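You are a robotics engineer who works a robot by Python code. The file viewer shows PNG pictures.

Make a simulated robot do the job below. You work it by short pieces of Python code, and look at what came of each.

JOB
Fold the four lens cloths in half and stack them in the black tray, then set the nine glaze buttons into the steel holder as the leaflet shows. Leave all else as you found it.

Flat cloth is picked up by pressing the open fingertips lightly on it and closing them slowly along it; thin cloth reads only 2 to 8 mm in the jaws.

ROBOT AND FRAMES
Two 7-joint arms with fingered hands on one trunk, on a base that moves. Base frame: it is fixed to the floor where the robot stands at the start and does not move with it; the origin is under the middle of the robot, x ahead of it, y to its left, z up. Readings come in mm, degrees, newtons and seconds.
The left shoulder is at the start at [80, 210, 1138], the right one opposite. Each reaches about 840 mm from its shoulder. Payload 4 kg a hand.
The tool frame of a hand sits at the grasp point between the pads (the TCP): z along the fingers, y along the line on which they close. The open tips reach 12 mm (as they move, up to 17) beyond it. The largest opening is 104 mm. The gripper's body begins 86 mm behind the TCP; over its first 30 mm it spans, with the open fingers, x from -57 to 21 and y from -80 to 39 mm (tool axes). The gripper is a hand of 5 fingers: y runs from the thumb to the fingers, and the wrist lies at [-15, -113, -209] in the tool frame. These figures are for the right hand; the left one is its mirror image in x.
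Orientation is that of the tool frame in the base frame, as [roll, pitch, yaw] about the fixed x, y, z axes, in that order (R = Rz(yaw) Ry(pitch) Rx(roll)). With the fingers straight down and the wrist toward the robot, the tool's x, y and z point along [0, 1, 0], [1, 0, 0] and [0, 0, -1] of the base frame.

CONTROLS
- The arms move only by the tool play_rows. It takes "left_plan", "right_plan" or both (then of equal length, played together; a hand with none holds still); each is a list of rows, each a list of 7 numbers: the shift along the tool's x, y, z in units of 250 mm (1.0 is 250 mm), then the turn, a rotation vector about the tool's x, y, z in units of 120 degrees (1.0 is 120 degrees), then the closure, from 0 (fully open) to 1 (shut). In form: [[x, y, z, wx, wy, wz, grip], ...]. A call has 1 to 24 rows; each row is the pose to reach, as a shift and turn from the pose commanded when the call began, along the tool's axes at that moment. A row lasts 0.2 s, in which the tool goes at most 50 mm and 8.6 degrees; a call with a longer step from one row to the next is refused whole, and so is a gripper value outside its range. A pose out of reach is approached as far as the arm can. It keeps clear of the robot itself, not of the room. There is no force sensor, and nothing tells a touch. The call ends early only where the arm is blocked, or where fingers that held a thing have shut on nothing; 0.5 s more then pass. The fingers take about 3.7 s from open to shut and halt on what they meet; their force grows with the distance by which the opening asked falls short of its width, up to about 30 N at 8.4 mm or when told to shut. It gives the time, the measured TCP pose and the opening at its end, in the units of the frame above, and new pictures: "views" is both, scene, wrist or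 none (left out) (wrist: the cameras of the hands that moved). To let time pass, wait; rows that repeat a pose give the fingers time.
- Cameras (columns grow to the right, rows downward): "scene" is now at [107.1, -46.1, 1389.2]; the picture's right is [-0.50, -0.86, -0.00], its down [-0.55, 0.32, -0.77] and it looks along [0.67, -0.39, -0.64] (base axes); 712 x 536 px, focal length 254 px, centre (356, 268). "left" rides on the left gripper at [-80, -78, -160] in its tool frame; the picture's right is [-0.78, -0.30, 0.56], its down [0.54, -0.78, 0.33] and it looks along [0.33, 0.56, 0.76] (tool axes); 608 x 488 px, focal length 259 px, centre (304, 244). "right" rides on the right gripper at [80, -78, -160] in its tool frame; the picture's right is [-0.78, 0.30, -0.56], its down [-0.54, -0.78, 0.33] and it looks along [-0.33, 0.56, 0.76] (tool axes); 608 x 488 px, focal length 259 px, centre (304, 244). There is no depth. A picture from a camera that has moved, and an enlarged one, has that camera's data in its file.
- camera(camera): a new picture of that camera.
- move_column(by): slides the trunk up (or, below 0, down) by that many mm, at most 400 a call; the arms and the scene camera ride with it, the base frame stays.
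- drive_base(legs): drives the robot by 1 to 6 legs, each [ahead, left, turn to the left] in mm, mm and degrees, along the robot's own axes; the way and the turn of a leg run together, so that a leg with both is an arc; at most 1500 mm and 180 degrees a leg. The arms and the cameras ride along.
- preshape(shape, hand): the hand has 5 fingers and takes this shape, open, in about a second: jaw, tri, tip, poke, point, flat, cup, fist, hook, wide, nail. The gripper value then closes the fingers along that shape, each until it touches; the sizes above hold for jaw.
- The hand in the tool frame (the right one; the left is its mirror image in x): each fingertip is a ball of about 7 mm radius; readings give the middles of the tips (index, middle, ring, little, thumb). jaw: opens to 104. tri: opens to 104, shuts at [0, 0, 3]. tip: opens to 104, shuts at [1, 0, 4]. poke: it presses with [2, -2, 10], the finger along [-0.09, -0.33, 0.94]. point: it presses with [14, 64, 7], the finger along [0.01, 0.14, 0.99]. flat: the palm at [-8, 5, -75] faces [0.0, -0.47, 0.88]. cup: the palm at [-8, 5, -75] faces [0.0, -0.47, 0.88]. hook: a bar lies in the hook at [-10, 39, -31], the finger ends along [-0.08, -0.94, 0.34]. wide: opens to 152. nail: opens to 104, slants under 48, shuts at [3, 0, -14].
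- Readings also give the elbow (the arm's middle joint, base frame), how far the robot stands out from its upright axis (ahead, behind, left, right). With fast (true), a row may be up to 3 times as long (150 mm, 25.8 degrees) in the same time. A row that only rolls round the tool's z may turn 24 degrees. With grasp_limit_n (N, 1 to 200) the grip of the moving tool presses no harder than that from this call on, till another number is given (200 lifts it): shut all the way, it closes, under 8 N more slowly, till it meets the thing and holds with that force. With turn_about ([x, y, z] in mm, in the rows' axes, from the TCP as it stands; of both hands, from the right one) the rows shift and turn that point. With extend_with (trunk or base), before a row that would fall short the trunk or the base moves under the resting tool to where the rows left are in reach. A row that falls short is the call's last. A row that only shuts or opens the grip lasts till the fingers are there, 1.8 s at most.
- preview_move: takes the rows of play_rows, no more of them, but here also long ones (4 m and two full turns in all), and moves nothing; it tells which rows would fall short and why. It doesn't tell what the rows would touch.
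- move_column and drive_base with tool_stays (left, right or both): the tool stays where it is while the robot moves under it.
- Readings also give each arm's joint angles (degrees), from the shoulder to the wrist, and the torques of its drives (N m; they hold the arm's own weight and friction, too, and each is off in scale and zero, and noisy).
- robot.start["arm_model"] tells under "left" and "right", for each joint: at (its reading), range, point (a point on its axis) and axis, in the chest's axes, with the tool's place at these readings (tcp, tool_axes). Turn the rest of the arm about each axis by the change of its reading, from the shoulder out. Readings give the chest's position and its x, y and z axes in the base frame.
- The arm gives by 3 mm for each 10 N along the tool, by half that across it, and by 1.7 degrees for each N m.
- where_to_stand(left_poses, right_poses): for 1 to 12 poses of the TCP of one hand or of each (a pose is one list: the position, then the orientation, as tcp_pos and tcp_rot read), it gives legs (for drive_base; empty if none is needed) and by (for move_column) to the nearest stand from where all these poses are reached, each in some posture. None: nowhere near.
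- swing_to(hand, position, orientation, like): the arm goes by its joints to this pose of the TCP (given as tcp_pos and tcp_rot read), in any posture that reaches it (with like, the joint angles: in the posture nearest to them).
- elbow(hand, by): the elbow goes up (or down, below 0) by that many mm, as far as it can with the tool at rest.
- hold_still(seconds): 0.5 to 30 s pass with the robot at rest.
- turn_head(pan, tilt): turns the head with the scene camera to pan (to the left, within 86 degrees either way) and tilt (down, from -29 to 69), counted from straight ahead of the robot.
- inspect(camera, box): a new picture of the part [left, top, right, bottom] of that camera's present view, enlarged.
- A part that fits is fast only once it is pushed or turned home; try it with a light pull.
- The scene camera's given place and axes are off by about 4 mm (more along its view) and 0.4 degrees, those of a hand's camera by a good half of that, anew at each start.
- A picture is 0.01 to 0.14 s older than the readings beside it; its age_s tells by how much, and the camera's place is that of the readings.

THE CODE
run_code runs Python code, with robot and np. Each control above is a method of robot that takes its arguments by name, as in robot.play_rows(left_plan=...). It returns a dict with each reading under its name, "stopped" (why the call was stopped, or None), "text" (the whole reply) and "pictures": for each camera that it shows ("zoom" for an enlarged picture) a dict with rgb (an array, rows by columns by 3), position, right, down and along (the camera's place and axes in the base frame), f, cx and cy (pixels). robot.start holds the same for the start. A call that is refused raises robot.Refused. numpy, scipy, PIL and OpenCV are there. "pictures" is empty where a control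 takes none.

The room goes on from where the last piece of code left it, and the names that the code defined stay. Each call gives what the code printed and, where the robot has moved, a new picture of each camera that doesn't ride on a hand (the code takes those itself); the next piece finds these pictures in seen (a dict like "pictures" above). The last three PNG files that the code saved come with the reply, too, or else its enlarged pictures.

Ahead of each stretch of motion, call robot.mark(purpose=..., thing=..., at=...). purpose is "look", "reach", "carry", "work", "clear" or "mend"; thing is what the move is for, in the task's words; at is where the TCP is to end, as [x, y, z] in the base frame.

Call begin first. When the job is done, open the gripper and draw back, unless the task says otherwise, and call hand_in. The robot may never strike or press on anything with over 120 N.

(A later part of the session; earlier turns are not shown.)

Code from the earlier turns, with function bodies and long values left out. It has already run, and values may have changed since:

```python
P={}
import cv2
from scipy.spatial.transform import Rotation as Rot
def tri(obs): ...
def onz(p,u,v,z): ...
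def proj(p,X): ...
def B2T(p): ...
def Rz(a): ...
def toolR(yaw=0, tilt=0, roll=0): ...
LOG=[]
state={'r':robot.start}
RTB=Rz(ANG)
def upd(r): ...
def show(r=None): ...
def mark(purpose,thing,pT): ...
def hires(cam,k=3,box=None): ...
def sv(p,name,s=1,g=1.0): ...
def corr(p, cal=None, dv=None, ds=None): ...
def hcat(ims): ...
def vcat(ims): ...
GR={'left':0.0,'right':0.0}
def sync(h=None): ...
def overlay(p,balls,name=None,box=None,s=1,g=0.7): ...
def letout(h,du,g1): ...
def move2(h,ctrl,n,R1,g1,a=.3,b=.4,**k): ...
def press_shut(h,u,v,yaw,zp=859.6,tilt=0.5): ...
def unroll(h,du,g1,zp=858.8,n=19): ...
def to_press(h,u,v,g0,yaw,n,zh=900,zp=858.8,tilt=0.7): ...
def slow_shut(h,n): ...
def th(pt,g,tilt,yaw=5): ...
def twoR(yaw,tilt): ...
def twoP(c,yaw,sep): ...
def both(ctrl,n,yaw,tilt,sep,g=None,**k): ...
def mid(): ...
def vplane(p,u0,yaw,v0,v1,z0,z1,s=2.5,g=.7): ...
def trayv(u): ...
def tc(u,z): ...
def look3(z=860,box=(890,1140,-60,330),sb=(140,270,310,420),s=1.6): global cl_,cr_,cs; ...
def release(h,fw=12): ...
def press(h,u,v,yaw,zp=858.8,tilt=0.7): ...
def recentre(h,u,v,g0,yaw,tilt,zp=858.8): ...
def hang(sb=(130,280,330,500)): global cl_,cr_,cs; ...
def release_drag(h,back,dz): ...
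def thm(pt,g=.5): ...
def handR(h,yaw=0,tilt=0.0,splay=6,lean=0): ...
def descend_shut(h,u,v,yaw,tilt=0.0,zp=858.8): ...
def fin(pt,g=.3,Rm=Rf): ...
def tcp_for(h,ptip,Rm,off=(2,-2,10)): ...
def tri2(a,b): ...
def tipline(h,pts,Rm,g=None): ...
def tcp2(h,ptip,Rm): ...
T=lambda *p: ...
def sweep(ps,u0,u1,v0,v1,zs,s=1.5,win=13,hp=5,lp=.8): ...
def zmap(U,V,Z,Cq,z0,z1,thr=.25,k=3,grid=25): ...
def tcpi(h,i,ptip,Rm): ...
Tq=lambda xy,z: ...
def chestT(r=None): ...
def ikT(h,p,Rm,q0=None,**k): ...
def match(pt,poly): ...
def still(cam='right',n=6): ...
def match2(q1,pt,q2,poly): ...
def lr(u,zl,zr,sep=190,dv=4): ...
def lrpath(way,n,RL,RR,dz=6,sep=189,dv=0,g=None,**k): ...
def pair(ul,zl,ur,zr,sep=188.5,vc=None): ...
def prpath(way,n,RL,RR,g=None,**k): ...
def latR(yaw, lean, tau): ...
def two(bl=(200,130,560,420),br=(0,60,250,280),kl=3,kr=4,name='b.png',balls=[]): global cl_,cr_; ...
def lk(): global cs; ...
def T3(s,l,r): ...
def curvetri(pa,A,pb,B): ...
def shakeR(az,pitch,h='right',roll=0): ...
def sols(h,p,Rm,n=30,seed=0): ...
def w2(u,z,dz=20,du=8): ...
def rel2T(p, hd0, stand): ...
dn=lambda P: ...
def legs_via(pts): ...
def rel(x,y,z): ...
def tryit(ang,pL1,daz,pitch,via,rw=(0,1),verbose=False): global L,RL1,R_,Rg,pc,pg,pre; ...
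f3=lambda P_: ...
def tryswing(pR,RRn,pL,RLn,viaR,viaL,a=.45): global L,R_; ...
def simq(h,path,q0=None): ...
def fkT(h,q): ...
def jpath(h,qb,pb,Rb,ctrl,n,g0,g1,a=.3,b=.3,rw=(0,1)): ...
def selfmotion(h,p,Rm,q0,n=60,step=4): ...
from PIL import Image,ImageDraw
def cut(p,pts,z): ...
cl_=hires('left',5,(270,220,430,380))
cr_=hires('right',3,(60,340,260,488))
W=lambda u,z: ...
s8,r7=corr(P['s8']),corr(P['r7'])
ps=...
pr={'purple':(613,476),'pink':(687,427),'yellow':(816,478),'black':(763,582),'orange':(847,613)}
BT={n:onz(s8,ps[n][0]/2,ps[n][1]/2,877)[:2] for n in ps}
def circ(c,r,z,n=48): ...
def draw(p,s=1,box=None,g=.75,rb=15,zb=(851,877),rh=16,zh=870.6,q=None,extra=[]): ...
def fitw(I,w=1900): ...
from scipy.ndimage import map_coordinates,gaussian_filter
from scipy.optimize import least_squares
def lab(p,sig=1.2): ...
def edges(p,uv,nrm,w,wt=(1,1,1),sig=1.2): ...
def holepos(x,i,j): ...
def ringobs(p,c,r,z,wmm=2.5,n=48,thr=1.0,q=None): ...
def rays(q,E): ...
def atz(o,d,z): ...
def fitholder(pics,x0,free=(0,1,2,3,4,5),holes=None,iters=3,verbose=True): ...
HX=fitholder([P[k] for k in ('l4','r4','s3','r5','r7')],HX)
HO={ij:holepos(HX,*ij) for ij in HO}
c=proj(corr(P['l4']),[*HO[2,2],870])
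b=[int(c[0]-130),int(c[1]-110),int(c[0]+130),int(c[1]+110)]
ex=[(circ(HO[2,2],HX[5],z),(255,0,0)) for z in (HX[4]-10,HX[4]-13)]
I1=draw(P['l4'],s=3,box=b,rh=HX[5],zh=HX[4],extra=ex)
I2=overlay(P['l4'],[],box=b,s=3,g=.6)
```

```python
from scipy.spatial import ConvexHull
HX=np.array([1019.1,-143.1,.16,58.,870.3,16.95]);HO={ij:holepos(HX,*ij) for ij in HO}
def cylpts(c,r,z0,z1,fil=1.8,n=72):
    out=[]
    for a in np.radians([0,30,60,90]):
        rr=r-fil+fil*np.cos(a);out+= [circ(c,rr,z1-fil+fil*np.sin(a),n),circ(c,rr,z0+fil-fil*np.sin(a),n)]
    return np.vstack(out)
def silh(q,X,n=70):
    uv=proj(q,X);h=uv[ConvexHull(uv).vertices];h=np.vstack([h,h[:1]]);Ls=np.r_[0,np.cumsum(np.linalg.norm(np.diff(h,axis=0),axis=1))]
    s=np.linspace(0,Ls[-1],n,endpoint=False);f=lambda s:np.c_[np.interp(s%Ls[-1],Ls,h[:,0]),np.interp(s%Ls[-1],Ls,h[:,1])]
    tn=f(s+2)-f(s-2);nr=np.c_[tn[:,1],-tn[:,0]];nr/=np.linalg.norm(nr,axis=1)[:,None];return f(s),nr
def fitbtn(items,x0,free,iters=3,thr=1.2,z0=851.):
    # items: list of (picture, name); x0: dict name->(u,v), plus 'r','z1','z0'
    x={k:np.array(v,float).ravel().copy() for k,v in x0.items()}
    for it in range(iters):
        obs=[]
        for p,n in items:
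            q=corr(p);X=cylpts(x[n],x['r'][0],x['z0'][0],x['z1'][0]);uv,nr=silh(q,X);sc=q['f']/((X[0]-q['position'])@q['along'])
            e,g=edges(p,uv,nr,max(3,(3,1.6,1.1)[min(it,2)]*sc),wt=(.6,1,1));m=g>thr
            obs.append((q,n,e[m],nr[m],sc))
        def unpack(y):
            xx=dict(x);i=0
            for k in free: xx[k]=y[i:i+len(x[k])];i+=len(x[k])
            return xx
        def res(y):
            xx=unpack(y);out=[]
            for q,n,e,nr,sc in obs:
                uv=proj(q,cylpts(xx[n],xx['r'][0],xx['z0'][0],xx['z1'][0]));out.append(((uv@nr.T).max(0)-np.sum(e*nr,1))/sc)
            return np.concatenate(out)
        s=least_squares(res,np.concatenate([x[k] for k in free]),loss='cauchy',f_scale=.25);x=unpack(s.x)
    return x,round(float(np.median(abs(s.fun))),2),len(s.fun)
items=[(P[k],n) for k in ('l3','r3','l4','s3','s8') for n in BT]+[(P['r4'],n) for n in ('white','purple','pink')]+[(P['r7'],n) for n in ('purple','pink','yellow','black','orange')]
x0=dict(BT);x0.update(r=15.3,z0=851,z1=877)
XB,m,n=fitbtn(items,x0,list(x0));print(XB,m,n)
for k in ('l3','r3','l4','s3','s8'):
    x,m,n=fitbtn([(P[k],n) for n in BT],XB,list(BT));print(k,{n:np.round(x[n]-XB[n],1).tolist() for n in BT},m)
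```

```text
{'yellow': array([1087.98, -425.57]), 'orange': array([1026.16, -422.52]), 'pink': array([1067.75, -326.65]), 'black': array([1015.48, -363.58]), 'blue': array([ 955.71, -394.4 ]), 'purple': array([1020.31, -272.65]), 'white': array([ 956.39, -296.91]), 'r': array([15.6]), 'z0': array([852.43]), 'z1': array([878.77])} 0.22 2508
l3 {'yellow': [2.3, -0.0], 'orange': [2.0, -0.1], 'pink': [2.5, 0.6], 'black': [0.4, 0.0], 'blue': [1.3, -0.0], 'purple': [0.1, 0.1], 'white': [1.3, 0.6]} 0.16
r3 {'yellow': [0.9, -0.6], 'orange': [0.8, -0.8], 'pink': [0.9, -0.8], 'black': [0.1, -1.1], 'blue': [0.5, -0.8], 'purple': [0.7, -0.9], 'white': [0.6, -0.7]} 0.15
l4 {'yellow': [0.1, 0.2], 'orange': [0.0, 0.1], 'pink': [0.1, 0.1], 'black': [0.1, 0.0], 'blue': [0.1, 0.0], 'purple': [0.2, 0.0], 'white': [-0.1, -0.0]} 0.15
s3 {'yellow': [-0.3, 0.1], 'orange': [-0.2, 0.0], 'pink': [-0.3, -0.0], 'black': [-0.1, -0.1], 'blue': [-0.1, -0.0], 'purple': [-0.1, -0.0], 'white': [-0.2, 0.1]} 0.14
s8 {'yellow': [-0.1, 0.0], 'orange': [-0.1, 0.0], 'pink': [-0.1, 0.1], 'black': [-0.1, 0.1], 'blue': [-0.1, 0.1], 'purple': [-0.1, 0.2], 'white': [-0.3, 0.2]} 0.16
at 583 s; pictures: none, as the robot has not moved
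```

```python
BT={n:XB[n] for n in BT}
for r in LOG:
    for h in ('left','right'):
        if r.get(h+'_shape')=='tri': print(h,r[h+'_finger_gap'],np.round(r[h+'_fingertips']).tolist())
print(state['r']['stands out'])
lf,lf2=corr(P['leaf']),corr(P['leaf2'])
for nme,a,b in [('top-left',(60,215),(62/2,383/2)),('bottom-left',(232,796),(268/2,1403/2)),('top-right',(778,34),(1127/2,115/2))]:
    print(nme,tri([(lf,*a),(lf2,*b)]))
print('base rear-left',tri([(lf,111,566),(s8,1296/2,212/2)]),'strut foot',onz(s8,1515/2,160/2,854))
P['s9']=hires('scene',6,(105,405,175,536));P['l9']=hires('left',2)
sv(P['s9'],'a.png');sv(P['l9'],'b.png');fitw(hcat([overlay(P['s1'],[]),overlay(P['l1'],[])])).save('c.png')
```

```text
left 102.0 [[-9.0, 58.0, 3.0], [9.0, 59.0, 5.0], [25.0, -8.0, -50.0], [37.0, -9.0, -56.0], [-1.0, -60.0, 2.0]]
left 102.0 [[-9.0, 58.0, 3.0], [9.0, 59.0, 5.0], [26.0, -8.0, -55.0], [36.0, -8.0, -62.0], [-1.0, -60.0, 2.0]]
right 102.1 [[10.0, 58.0, 3.0], [-9.0, 59.0, 5.0], [-26.0, -9.0, -50.0], [-37.0, -9.0, -57.0], [-0.0, -58.0, 2.0]]
left 46.6 [[-8.0, 31.0, 3.0], [9.0, 31.0, 4.0], [25.0, -7.0, -56.0], [36.0, -8.0, -62.0], [1.0, -31.0, 3.0]]
right 46.0 [[8.0, 30.0, 4.0], [-8.0, 30.0, 4.0], [-25.0, -8.0, -56.0], [-38.0, -8.0, -62.0], [0.0, -31.0, 4.0]]
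left 39.4 [[-8.0, 27.0, 4.0], [9.0, 28.0, 4.0], [25.0, -7.0, -56.0], [36.0, -6.0, -61.0], [-0.0, -27.0, 3.0]]
right 37.5 [[7.0, 26.0, 4.0], [-10.0, 27.0, 4.0], [-25.0, -6.0, -55.0], [-36.0, -8.0, -61.0], [-0.0, -29.0, 3.0]]
left 39.6 [[-8.0, 27.0, 4.0], [9.0, 26.0, 4.0], [25.0, -7.0, -56.0], [36.0, -6.0, -61.0], [-0.0, -28.0, 3.0]]
right 37.6 [[7.0, 26.0, 4.0], [-9.0, 26.0, 4.0], [-25.0, -6.0, -55.0], [-36.0, -8.0, -61.0], [-0.0, -29.0, 3.0]]
left 35.2 [[-9.0, 24.0, 4.0], [9.0, 25.0, 5.0], [24.0, -7.0, -56.0], [36.0, -8.0, -62.0], [0.0, -24.0, 2.0]]
right 34.9 [[8.0, 25.0, 4.0], [-9.0, 25.0, 4.0], [-25.0, -6.0, -55.0], [-36.0, -8.0, -61.0], [0.0, -25.0, 3.0]]
left 0.0 [[-10.0, 2.0, 4.0], [9.0, -0.0, 2.0], [25.0, -4.0, -66.0], [36.0, -5.0, -71.0], [-1.0, 3.0, 2.0]]
right 0.0 [[9.0, 4.0, 4.0], [-10.0, -8.0, -1.0], [-25.0, -6.0, -65.0], [-36.0, -6.0, -70.0], [-1.0, 7.0, 0.0]]
left 13.8 [[-10.0, 14.0, 4.0], [9.0, 15.0, 4.0], [25.0, -7.0, -56.0], [36.0, -8.0, -64.0], [0.0, -16.0, 3.0]]
right 13.3 [[12.0, 16.0, 5.0], [-8.0, 14.0, 3.0], [-25.0, -6.0, -55.0], [-36.0, -8.0, -62.0], [1.0, -14.0, 3.0]]
right 17.2 [[8.0, 14.0, 4.0], [-9.0, 15.0, 4.0], [-25.0, -6.0, -55.0], [-37.0, -9.0, -62.0], [-0.0, -16.0, 3.0]]
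[680.0, 270.0, 300.0, 380.0]
top-left (array([1064.56, -474.47, 1115.8 ]), [0.1, 0.1])
bottom-left (array([ 911.32, -473.46,  854.81]), [0.1, 0.1])
top-right (array([1060.72, -893.39, 1117.42]), [0.2, 0.2])
base rear-left (array([1102.74, -473.66,  854.38]), [0.1, 0.1]) strut foot [1092.19 -557.22  854.  ]
at 583 s; pictures: a.png, b.png, c.png
```

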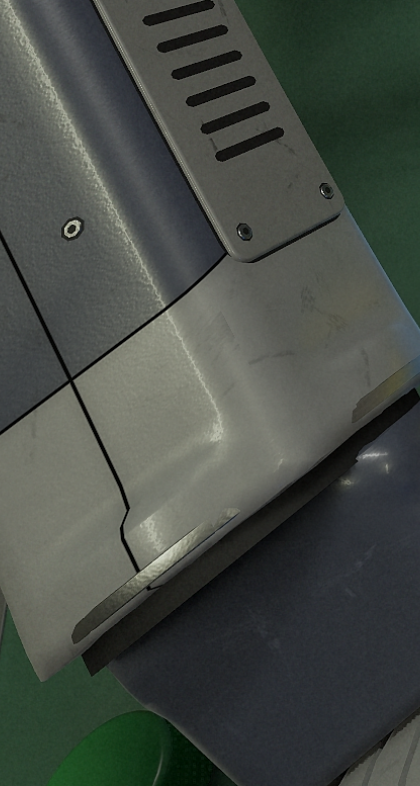

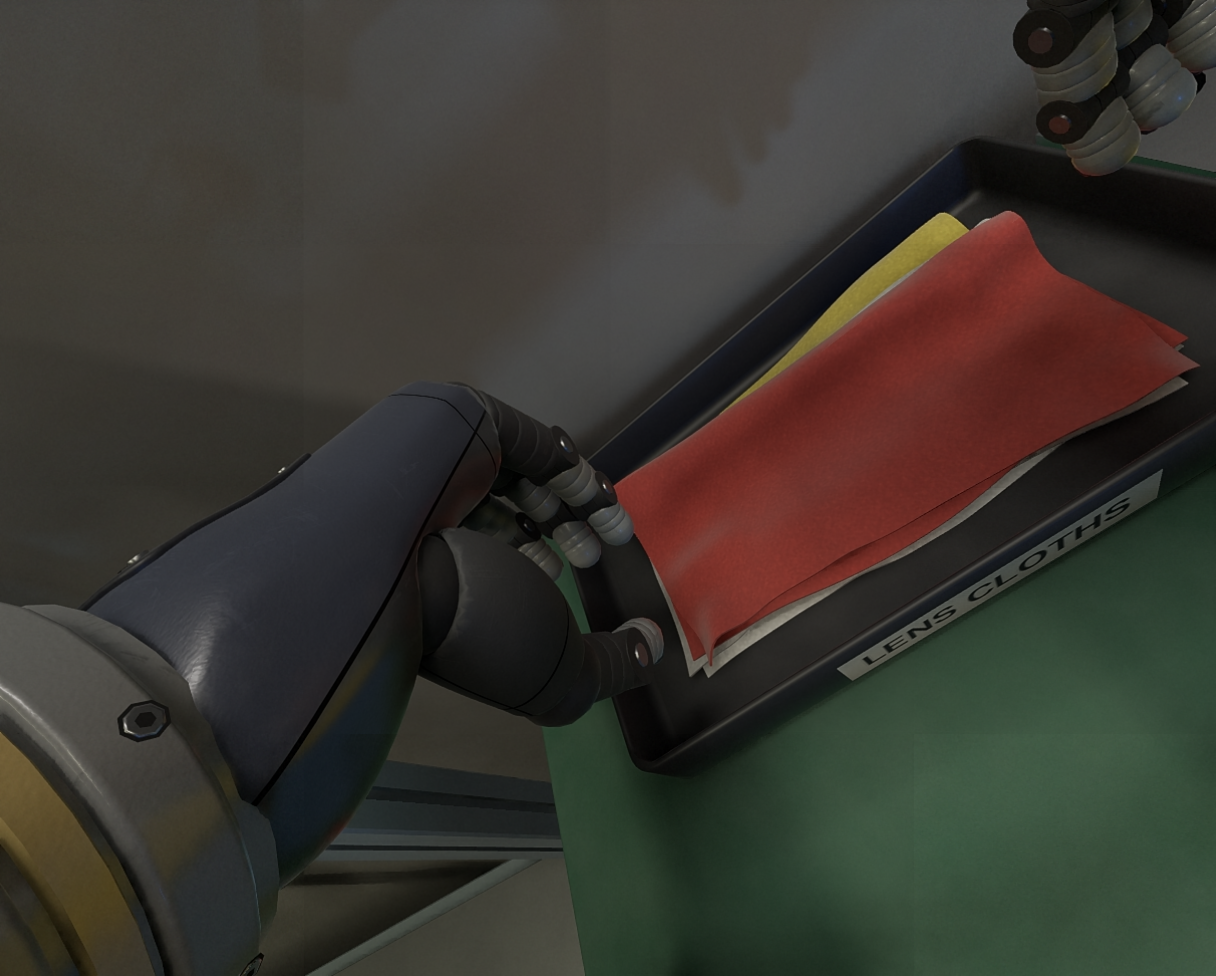

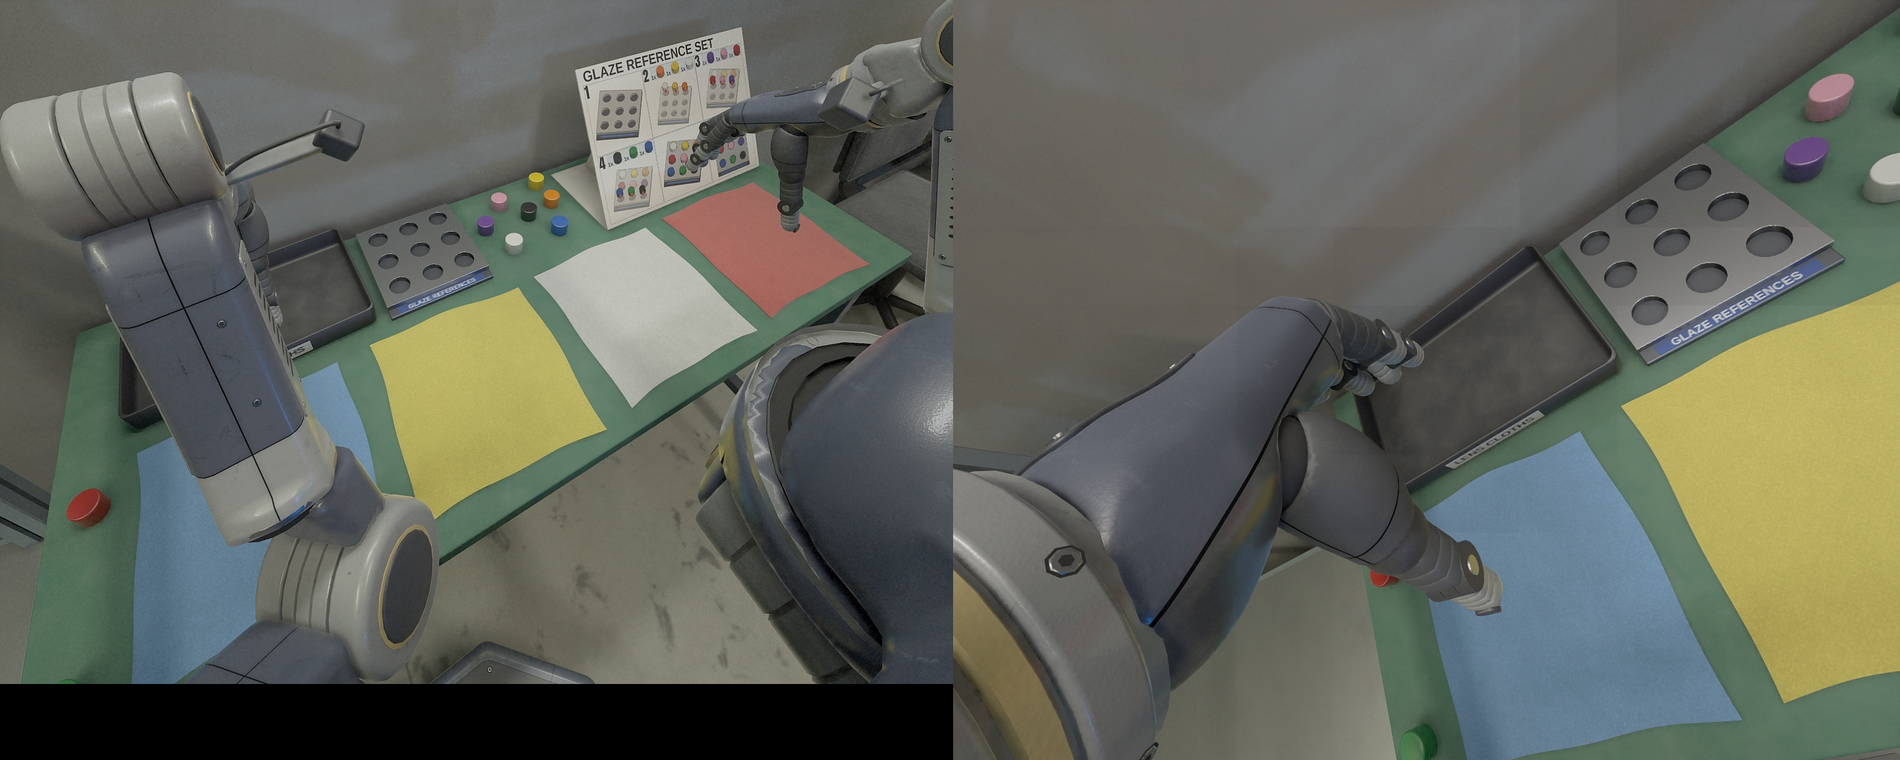

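```python
def wallimg(p,U,v0=-500,v1=100,z0=900,z1=1200,st=2):
    q=corr(p);V,Z=np.meshgrid(np.arange(v1,v0,-st),np.arange(z1,z0,-st));X=np.stack([np.full(V.shape,U),V,Z],-1).astype(float)
    uv=proj(q,X).astype(np.float32)-.5;im=cv2.remap(p['rgb'],uv[...,0],uv[...,1],cv2.INTER_LINEAR).astype(np.float32)
    m=(uv[...,0]>0)&(uv[...,0]<p['rgb'].shape[1]-1)&(uv[...,1]>0)&(uv[...,1]<p['rgb'].shape[0]-1)
    return im,m
ks=['l4','r4','r5','l5','s3','s8']
vcat([hcat([Image.fromarray(np.clip(wallimg(P[k],1140)[0]*1.8,0,255).astype(np.uint8)).resize((600,300)) for k in kk]) for kk in (ks[:3],ks[3:])]).save('a.png')
x0=dict(red=(830,328),green=(660,328),r=15.6,z0=852.4,z1=878.8)
x,m,n=fitbtn([(P['s1'],'red')],x0,['red']);print(x,m,n)
b=[40,730,240,900]
BT['red']=x['red'];BT['green']=np.array([660,328.])
hcat([draw(P['s1'],s=3,box=b,rb=15.6,zb=(852,878.8)),draw(P['l1'],s=3,box=(660,1100,860,1220),rb=15.6,zb=(852,878.8)),draw(P['s9'],rb=15.6,zb=(852,878.8))]).save('b.png')
```

```text
{'red': array([830.48, 327.9 ]), 'green': array([660., 328.]), 'r': array([15.6]), 'z0': array([852.4]), 'z1': array([878.8])} 0.16 70
at 583 s; pictures: a.png, b.png
```

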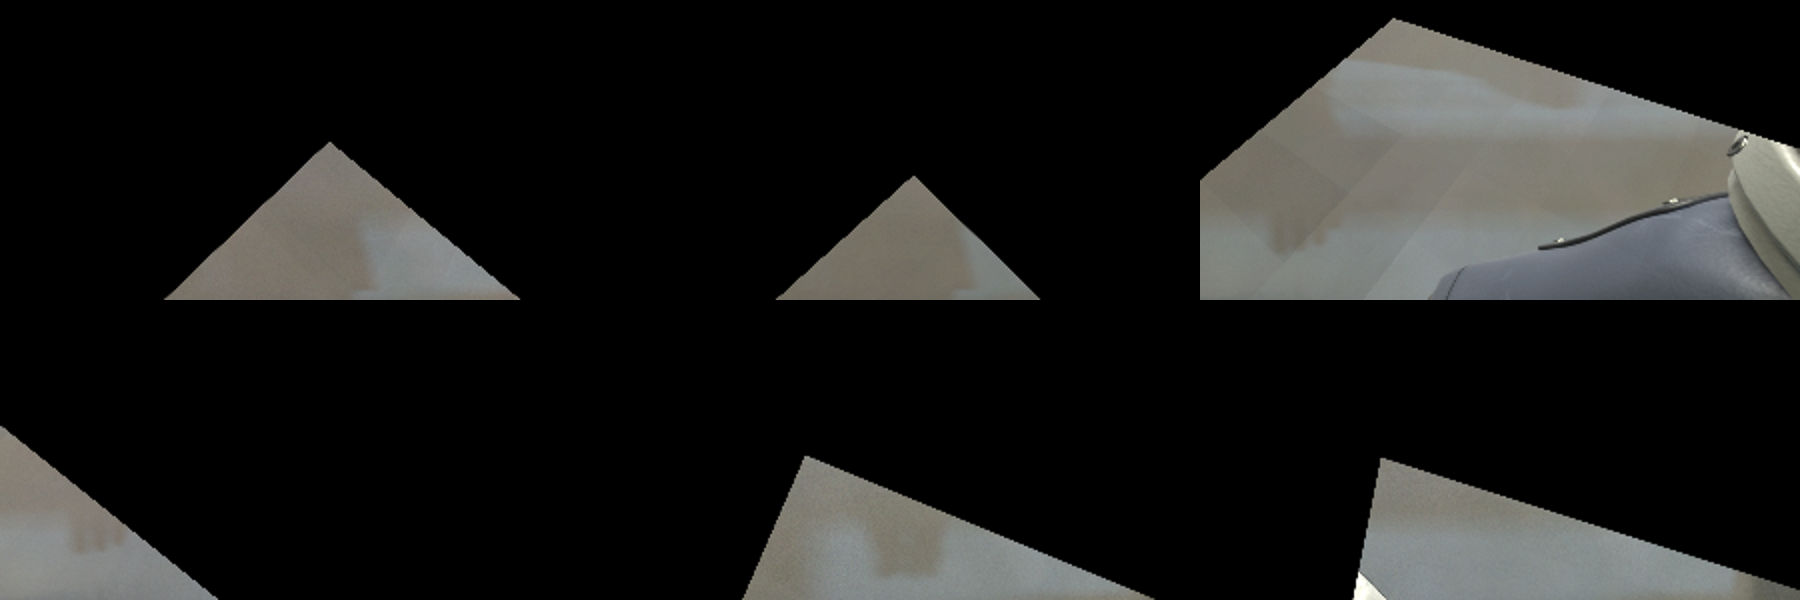

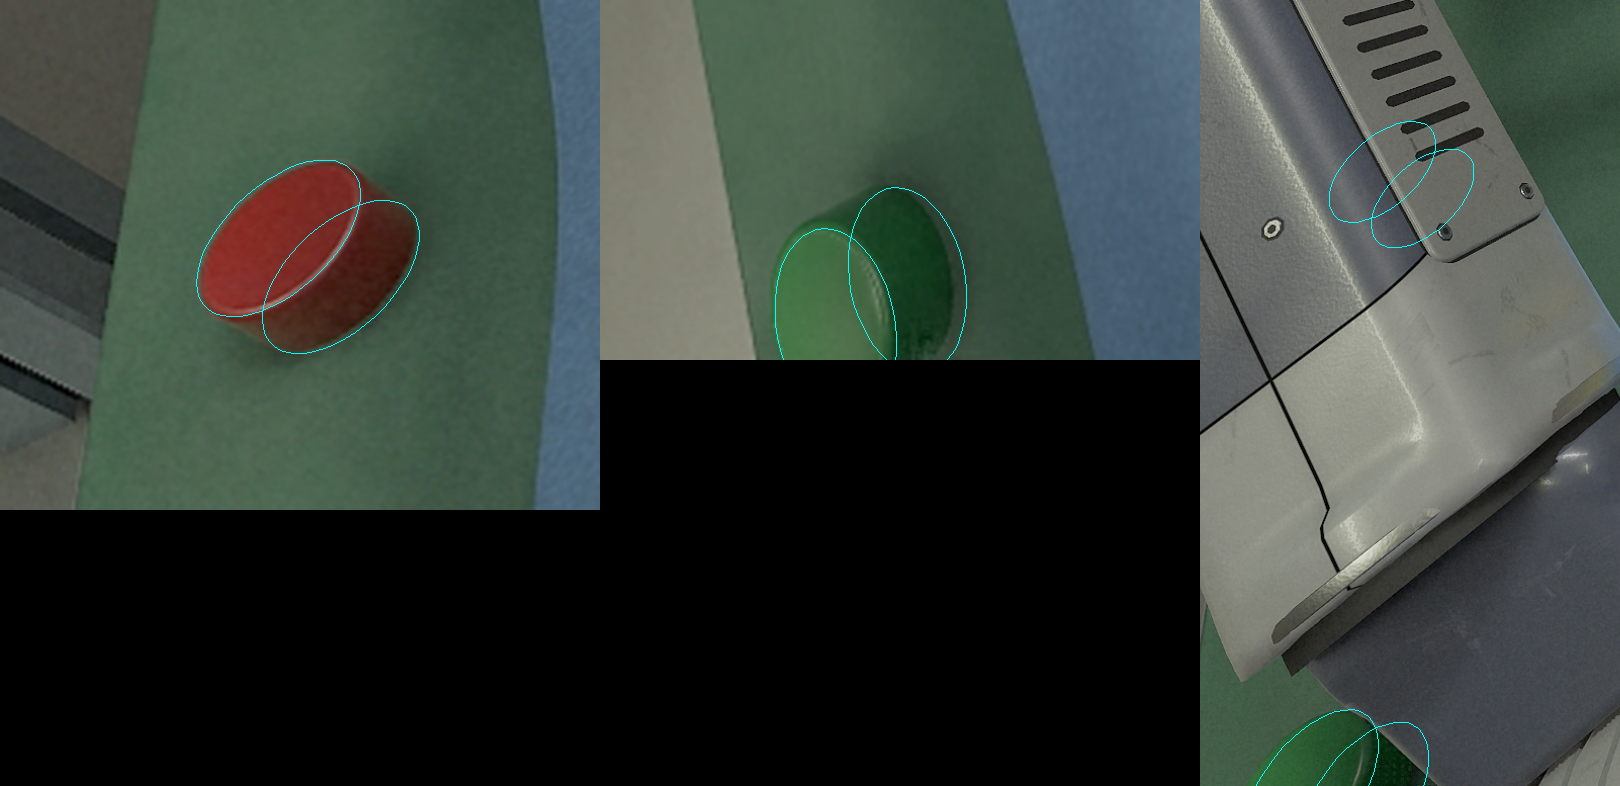

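```python
BT['green']=np.array([661.5,329.5])
P['sg1']=hires('scene',6,(215,110,415,160))
DEST={'white':(0,0),'yellow':(0,1),'orange':(0,2),'red':(1,0),'pink':(1,1),'purple':(1,2),'blue':(2,0),'green':(2,1),'black':(2,2)}
def chk(h,p,yaw,shift,tilt=3,q0=None):
    q0=q0 if q0 is not None else np.array(state['r'][h+'_joint angles'])
    q,e,pts=ikT(h,np.array(p)-shift,toolR(yaw,tilt,0),q0=q0);pts=pts+shift
    return f'{np.round(q).astype(int).tolist()} e{e:.1f} elbow {np.round(pts[3]).astype(int).tolist()} wrist {np.round(pts[5]).astype(int).tolist()}'
sh=np.array([6,-110,-70.])
for n,yaw in [('orange',-25),('yellow',-25),('white',-5),('purple',-5),('pink',-5),('black',-10),('blue',-20)]:
    print(n,chk('right',[*BT[n],876],yaw,sh));print('    ->',chk('right',[*HO[DEST[n]],886],{0:10,1:5,2:0}[DEST[n][1]],sh))
for n,yaws in [('red',(0,20)),('green',(0,30,60,-40))]:
    for yaw in yaws: print(n,yaw,chk('left',[*BT[n],876],yaw,sh))
    print('    ->',chk('left',[*HO[DEST[n]],886],-20,sh))
```

```text
orange [40, 62, -57, 58, 26, -65, 36] e0.0 elbow [618, -439, 1021] wrist [907, -384, 1079]
    -> [16, 68, -57, 46, 34, -59, 27] e0.0 elbow [686, -348, 1049] wrist [953, -216, 1089]
yellow [28, 71, -55, 32, 31, -55, 31] e0.0 elbow [669, -401, 1063] wrist [969, -387, 1079]
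    -> [10, 69, -57, 42, 35, -58, 26] e0.0 elbow [696, -318, 1054] wrist [955, -169, 1089]
white [45, 53, -64, 84, 28, -72, 31] e0.0 elbow [582, -438, 983] wrist [831, -301, 1079]
    -> [2, 71, -56, 36, 37, -55, 24] e0.0 elbow [704, -282, 1063] wrist [957, -121, 1089]
purple [33, 60, -61, 66, 30, -66, 31] e0.0 elbow [634, -409, 1011] wrist [895, -277, 1079]
    -> [25, 61, -61, 66, 30, -67, 34] e0.0 elbow [655, -383, 1019] wrist [895, -216, 1089]
pink [30, 65, -56, 48, 37, -58, 19] e0.0 elbow [654, -403, 1036] wrist [943, -331, 1079]
    -> [19, 63, -61, 63, 31, -66, 34] e0.0 elbow [670, -356, 1025] wrist [897, -169, 1089]
black [41, 59, -59, 65, 32, -64, 25] e0.0 elbow [609, -438, 1010] wrist [891, -357, 1079]
    -> [33, 55, -65, 83, 26, -74, 38] e0.0 elbow [623, -404, 994] wrist [837, -216, 1089]
blue [51, 53, -61, 81, 24, -73, 35] e0.0 elbow [563, -453, 982] wrist [834, -366, 1079]
    -> [18, 59, -65, 76, 28, -72, 40] e0.0 elbow [663, -350, 1009] wrist [841, -122, 1089]
red 0 [-3, 34, 44, 98, 4, -93, -43] e0.0 elbow [561, 138, 913] wrist [706, 343, 1079]
red 20 [-12, 31, 46, 102, -9, -85, -22] e0.0 elbow [545, 116, 906] wrist [709, 299, 1079]
    -> [-32, 61, 26, 45, -17, -63, -9] e0.0 elbow [622, 21, 1008] wrist [907, -29, 1089]
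green 0 [-1, 12, 59, 124, 26, -107, -49] e0.0 elbow [459, 138, 875] wrist [537, 344, 1079]
green 30 [-10, -3, 48, 132, 9, -90, -7] e0.0 elbow [378, 142, 872] wrist [546, 280, 1079]
green 60 [-20, -1, 40, 131, -23, -96, 28] e0.0 elbow [386, 147, 871] wrist [586, 229, 1079]
green -40 [78, 23, -27, 106, 58, -115, -63] e0.1 elbow [415, 254, 887] wrist [576, 421, 1079]
    -> [-42, 55, 24, 56, -20, -67, -1] e0.0 elbow [581, -2, 982] wrist [849, -87, 1089]
at 583 s; pictures: 3935_zoom.png, 3936_zoom.png
```

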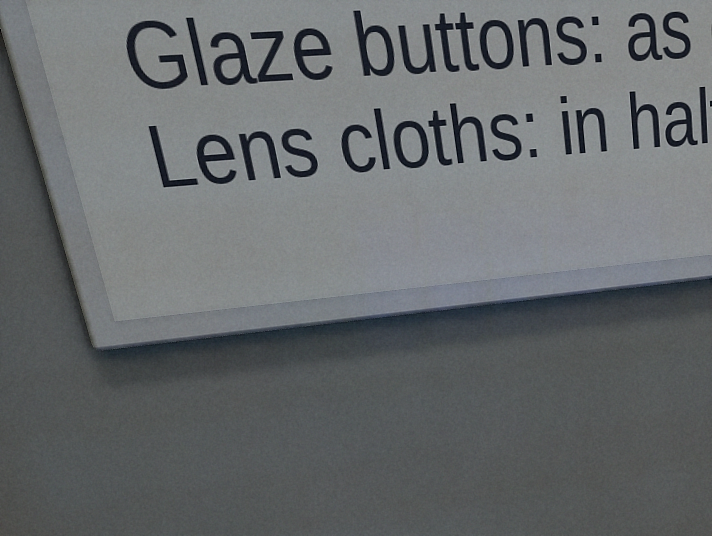

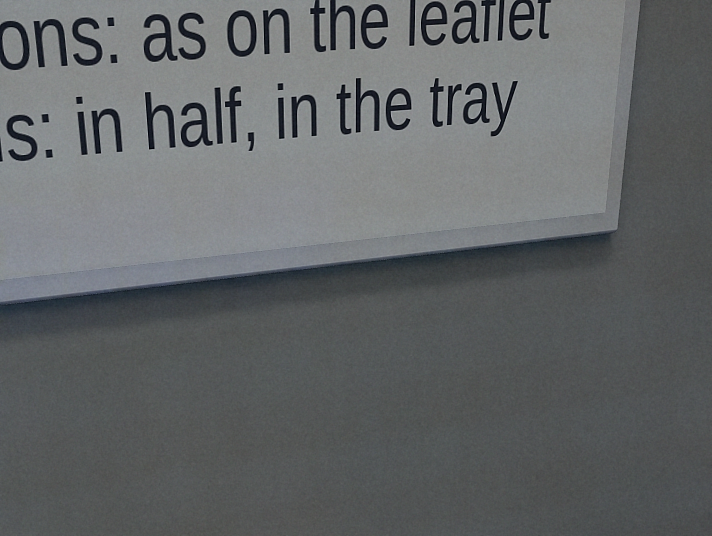

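```python
mark('reach','orange glaze button',(*BT['orange'],876))
upd(robot.drive_base(legs=legs_via([(330,-66,2.3)])));sync();show()
for h in ('right','left'):
    upd(robot.preshape(shape='tri',hand=h));GR[h]=0
sync();show()
P['sg2']=hires('scene',6,(170,95,400,160));P['r10']=hires('right',3);P['l10']=hires('left',3)
fitw(vcat([overlay(P['sg1'],[]),overlay(P['sg2'],[])])).save('a.png')
fitw(hcat([draw(P[k],s=.52,rb=15.6,zb=(852,878.8),rh=HX[5],zh=HX[4]) for k in ('l10','r10')])).save('b.png')
```

```text
t 584.5 stopped None base [334.69 -67.54   2.6 ] chest z 1241.0
left [951.55 117.89 967.2 ] rot [-0.41 -9.89 -4.79] gap 28.9 elbow [559.8   64.56 997.  ] q [-26.0, 38.7, 34.6, 87.1, -7.8, -73.9, -19.5]
    tips [[-6.4, 21.6, 3.8], [11.2, 21.0, 3.6], [27.6, 21.5, 0.4], [42.6, 25.0, -11.6], [0.2, -22.2, 2.6]] tq [0.5, 15.82, -1.98, 7.35, 0.47, 1.14, 0.04]
right [957.18 -89.1  966.6 ] rot [ 0.6  -9.89  8.09] gap 28.3 elbow [ 651.15 -365.12 1068.  ] q [19.5, 56.3, -67.0, 82.4, 18.8, -70.7, 46.6]
    tips [[6.6, 21.9, 4.2], [-11.5, 21.9, 4.0], [-27.9, 21.5, -0.3], [-43.5, 24.2, -11.7], [-0.1, -22.3, 2.8]] tq [-0.24, 10.98, 3.24, 3.85, -0.4, 0.69, -0.19]
t 586.3 stopped None base [334.65 -67.44   2.6 ] chest z 1241.0
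left [951.8  117.23 967.3 ] rot [-0.42 -9.99 -4.79] gap 97.8 elbow [559.8   64.56 996.  ] q [-26.1, 38.6, 34.6, 87.3, -7.8, -73.9, -19.4]
    tips [[-8.4, 57.4, 2.8], [8.9, 58.2, 4.5], [25.4, -6.8, -50.6], [36.7, -8.6, -55.1], [0.3, -59.1, 2.0]] tq [0.22, 14.95, -1.78, 7.69, 0.45, 1.06, 0.09]
right [957.75 -89.19 966.6 ] rot [ 0.6  -9.89  8.09] gap 97.6 elbow [ 650.78 -364.19 1068.  ] q [19.5, 56.3, -67.0, 82.5, 18.8, -70.8, 46.7]
    tips [[8.4, 57.4, 3.1], [-9.2, 58.7, 3.5], [-24.9, -6.7, -55.5], [-36.0, -8.1, -62.2], [-0.1, -60.1, 1.2]] tq [-0.04, 10.4, 3.13, 4.21, -0.48, 0.62, -0.13]
at 592 s; pictures: scene, a.png, b.png
```

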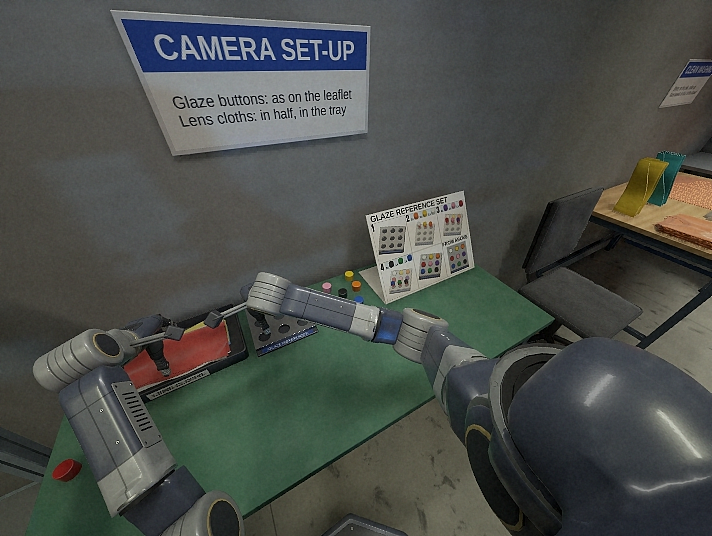

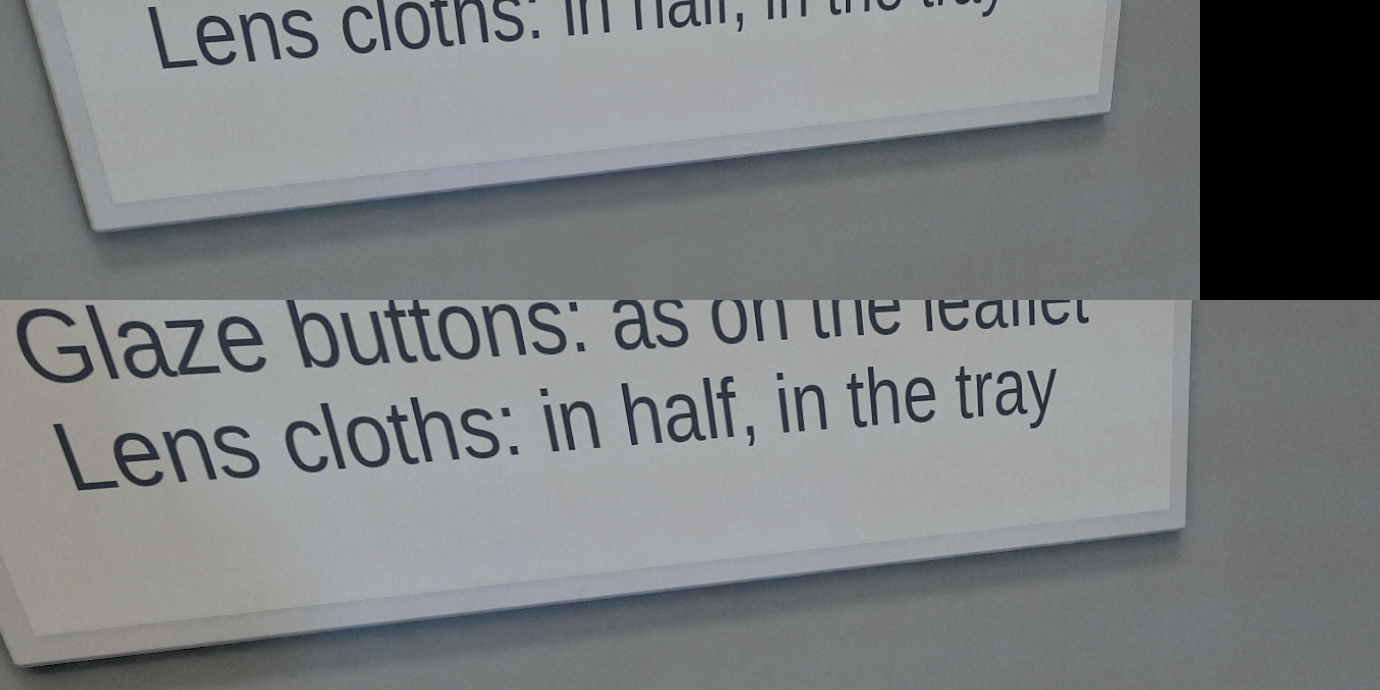

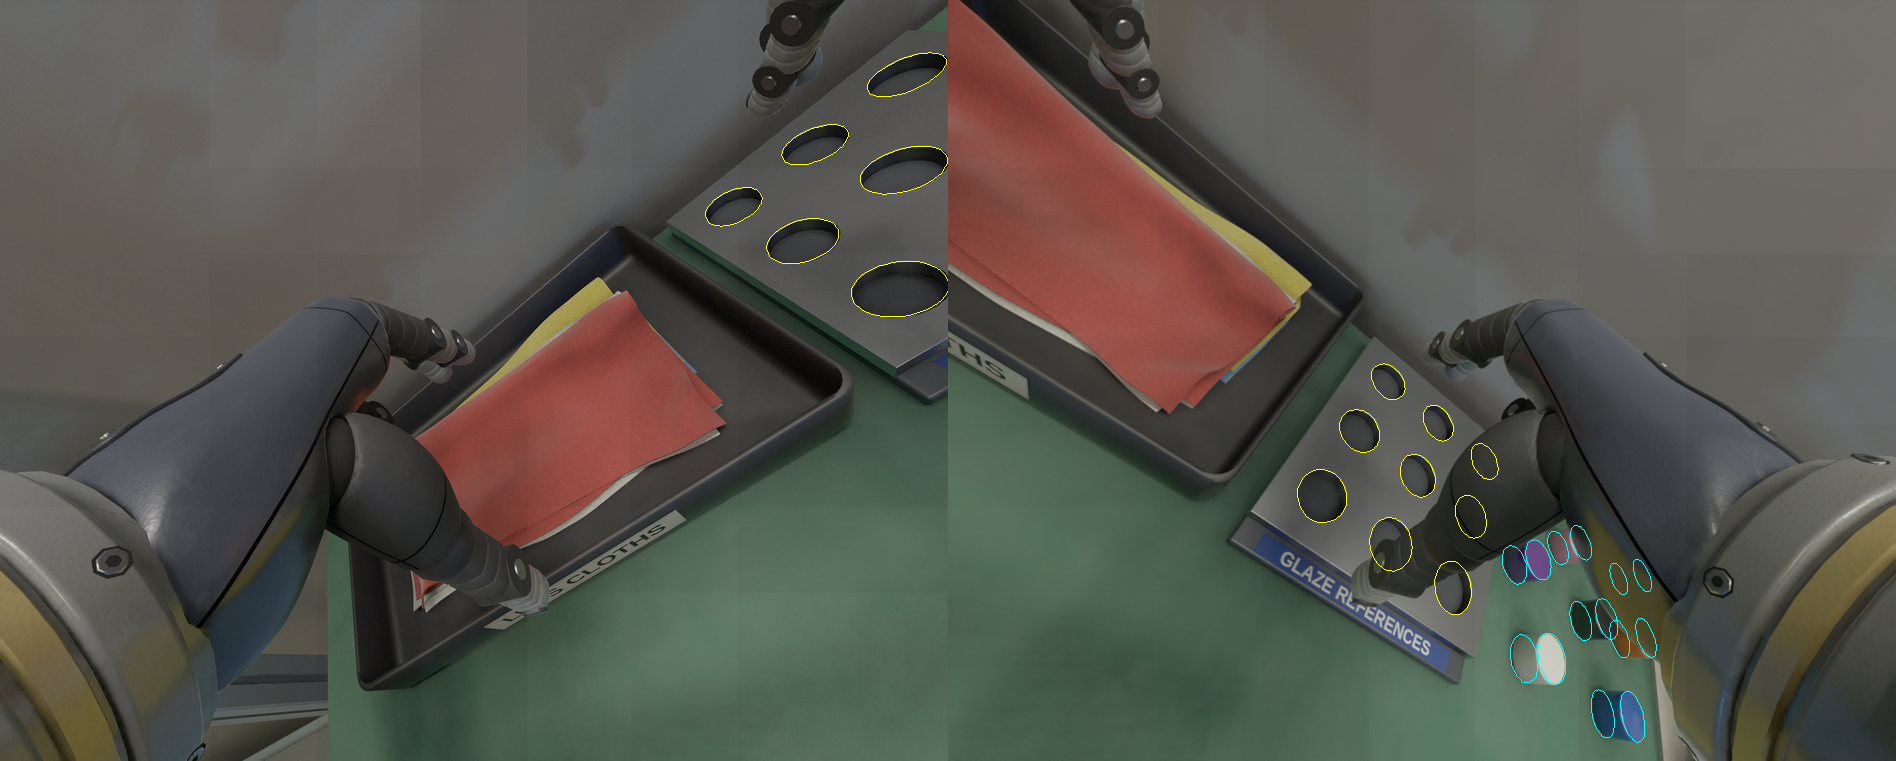

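```python
a,b=corr(P['sg1']),corr(P['sg2'])
for x,y in [((95,233),(18,366)),((1110,112),(1184,228)),((114,203),(37,336)),((1099,94),(1170,210))]: print(tri([(a,*x),(b,*y)]))
print(fitholder([P['r10']],HX,free=(0,1,2,4),holes=[[(0,0),(0,1),(1,0),(1,1),(2,0)]]),fitholder([P['l10']],HX,free=(0,1,2,4),holes=[[(0,0),(0,1),(0,2),(1,0),(1,1),(2,0)]]))
def handballs(h,g):
    yt=max(59.5-52*g,22)
    ch=[[(9,yt,4,7.5),(10,yt+4,-14,8.5),(11,yt+7,-42,10),(12,27,-92,12)],[(-9,yt,4,7.5),(-9,yt+4,-14,8.5),(-9,yt+7,-44,10),(-9,27,-92,12)],
        [(-25,-7,-55,7.5),(-28,28,-52,10),(-29,26,-95,12)],[(-36,-8,-62,7.5),(-45,22,-65,10),(-47,20,-102,11)],
        [(0,-yt,3,8),(3,-yt-14,-12,10),(5,-yt-25,-40,16),(0,-55,-95,20)],
        [(-42,15,-105,16),(-42,-30,-130,18),(-35,-60,-160,22)],[(8,20,-100,16),(6,-30,-130,18),(3,-60,-160,22)],[(-17,22,-103,17),(-17,-30,-130,22)],
        [(-15,-70,-168,43),(-15,-113,-209,55)],[(20,-95,-190,8),(80,-78,-160,22)]]
    out=[]
    for c in ch:
        c=np.array(c,float)
        for p,q in zip(c[:-1],c[1:]):
            n=max(2,int(np.linalg.norm((q-p)[:3])/5));out.append(np.linspace(p,q,n))
    B=np.vstack(out)
    if h=='left': B[:,0]*=-1
    return B
PA=np.array([911.3,-473.5,854.8]);PB=np.array([1064.6,-474.5,1115.8]);WALL=1140
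def dpanel(X):
    e=PB-PA;Ln=np.linalg.norm(e);e=e/Ln;t=np.clip((X-PA)@e,0,Ln);Q=PA+np.outer(t,e);Q[:,1]=np.minimum(X[:,1],-473);return np.linalg.norm(X-Q,axis=1)-4
def dcyl(X,c,r,z1):
    dr=np.linalg.norm(X[:,:2]-c,axis=1)-r;dz=X[:,2]-z1;return np.where((dr>0)&(dz>0),np.hypot(dr,dz),np.maximum(dr,dz))
WHERE={n:(BT[n].copy(),878.8) for n in BT}
def clear(h,path,skip=(),held=None):
    res={}
    for i,(p,R,g) in enumerate(path):
        B=handballs(h,min(g,.72));X=p+B[:,:3]@R.T;r=B[:,3]
        if held is not None:
            c=p+R@held;X=np.vstack([X,circ(c,13,c[2]-11,12)]);r=np.r_[r,np.full(12,2.6)]
        d={'panel':dpanel(X)-r,'wall':WALL-X[:,0]-r}
        for n,(c,z1) in WHERE.items():
            if n not in skip: d[n]=dcyl(X,c,15.6,z1)-r
        for k,v in d.items():
            if k not in res or v.min()<res[k][0]: res[k]=(round(float(v.min()),1),i+1)
    return {k:v for k,v in res.items() if v[0]<25}
for n in ('orange','yellow'):
    for yaw,roll in [(-25,0),(-25,-8),(-25,-12),(-40,-10),(-15,-12)]:
        R=toolR(yaw,3,roll);print(n,yaw,roll,clear('right',[(np.array([*BT[n],z]),R,.58) for z in (876,895,915,935,955)],skip=('orange',n)))
```

```text
(array([1131.93,  -32.66, 1332.06]), [0.3, 0.3])
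(array([1126.94, -508.69, 1334.2 ]), [0.1, 0.1])
(array([1130.14,  -42.2 , 1341.72]), [0.1, 0.1])
(array([1126.89, -500.84, 1342.59]), [0.1, 0.1])
[1019.03, -143.4, 0.13, 58.0, 869.84, 16.95] n 240 med 0.11
[1018.16, -143.08, 0.26, 58.0, 870.42, 16.95] n 271 med 0.11
[1019.03 -143.4     0.13   58.    869.84   16.95] [1018.16 -143.08    0.26   58.    870.42   16.95]
orange -25 0 {'panel': (-13.2, 4), 'yellow': (6.6, 1), 'black': (22.0, 1), 'blue': (8.1, 1)}
orange -25 -8 {'panel': (-1.3, 5), 'yellow': (6.0, 1), 'black': (20.2, 1), 'blue': (8.2, 1)}
orange -25 -12 {'panel': (4.6, 5), 'yellow': (5.7, 1), 'black': (18.9, 1), 'blue': (8.3, 1)}
orange -40 -10 {'panel': (0.4, 5), 'yellow': (9.2, 1), 'black': (8.8, 1), 'blue': (15.4, 1)}
orange -15 -12 {'panel': (6.7, 5), 'yellow': (6.0, 1), 'blue': (6.4, 1)}
yellow -25 0 {'panel': (-1.1, 5), 'wall': (6.5, 5), 'black': (24.6, 1)}
yellow -25 -8 {'panel': (15.0, 5), 'wall': (4.0, 5), 'black': (22.7, 1)}
yellow -25 -12 {'panel': (23.1, 5), 'wall': (2.7, 1), 'black': (21.8, 1)}
yellow -40 -10 {'panel': (22.4, 5), 'wall': (4.2, 5), 'black': (23.1, 1)}
yellow -15 -12 {'panel': (19.5, 5), 'wall': (3.9, 5), 'black': (24.3, 1)}
at 592 s; pictures: none, as the robot has not moved
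```

```python
def toolpose(p,h):
    r=p['r'];pos=B2T(np.array(r[h+'_tcp_pos']));Rm=RTB.T@Rot.from_euler('xyz',r[h+'_tcp_rot'],degrees=True).as_matrix();return pos,Rm
# g=0.72 (jaw): the right index pins seen by both hand cameras at t=583
pos,Rm=toolpose(cr_,'right');Lc,Rc=corr(cl_),corr(cr_)
for nme,l,r in [('PIP',(1040,41),(1570-916,443)),('DIP',(1060,124),(1527-916,487))]:
    x,e=tri([(Lc,*l),(Rc,*r)]);print(nme,Rm.T@(x-pos),e)
P['s10']=hires('scene',6,(225,270,300,345));P['l11']=hires('left',4,(440,0,608,120))
hcat([overlay(P['s10'],[],s=2),overlay(P['l11'],[])]).save('a.png')
```

```text
PIP [ 14.87  37.82 -35.73] [0.8, 0.8]
DIP [ 13.13  30.18 -11.12] [0.1, 0.1]
at 594 s; pictures: a.png
```

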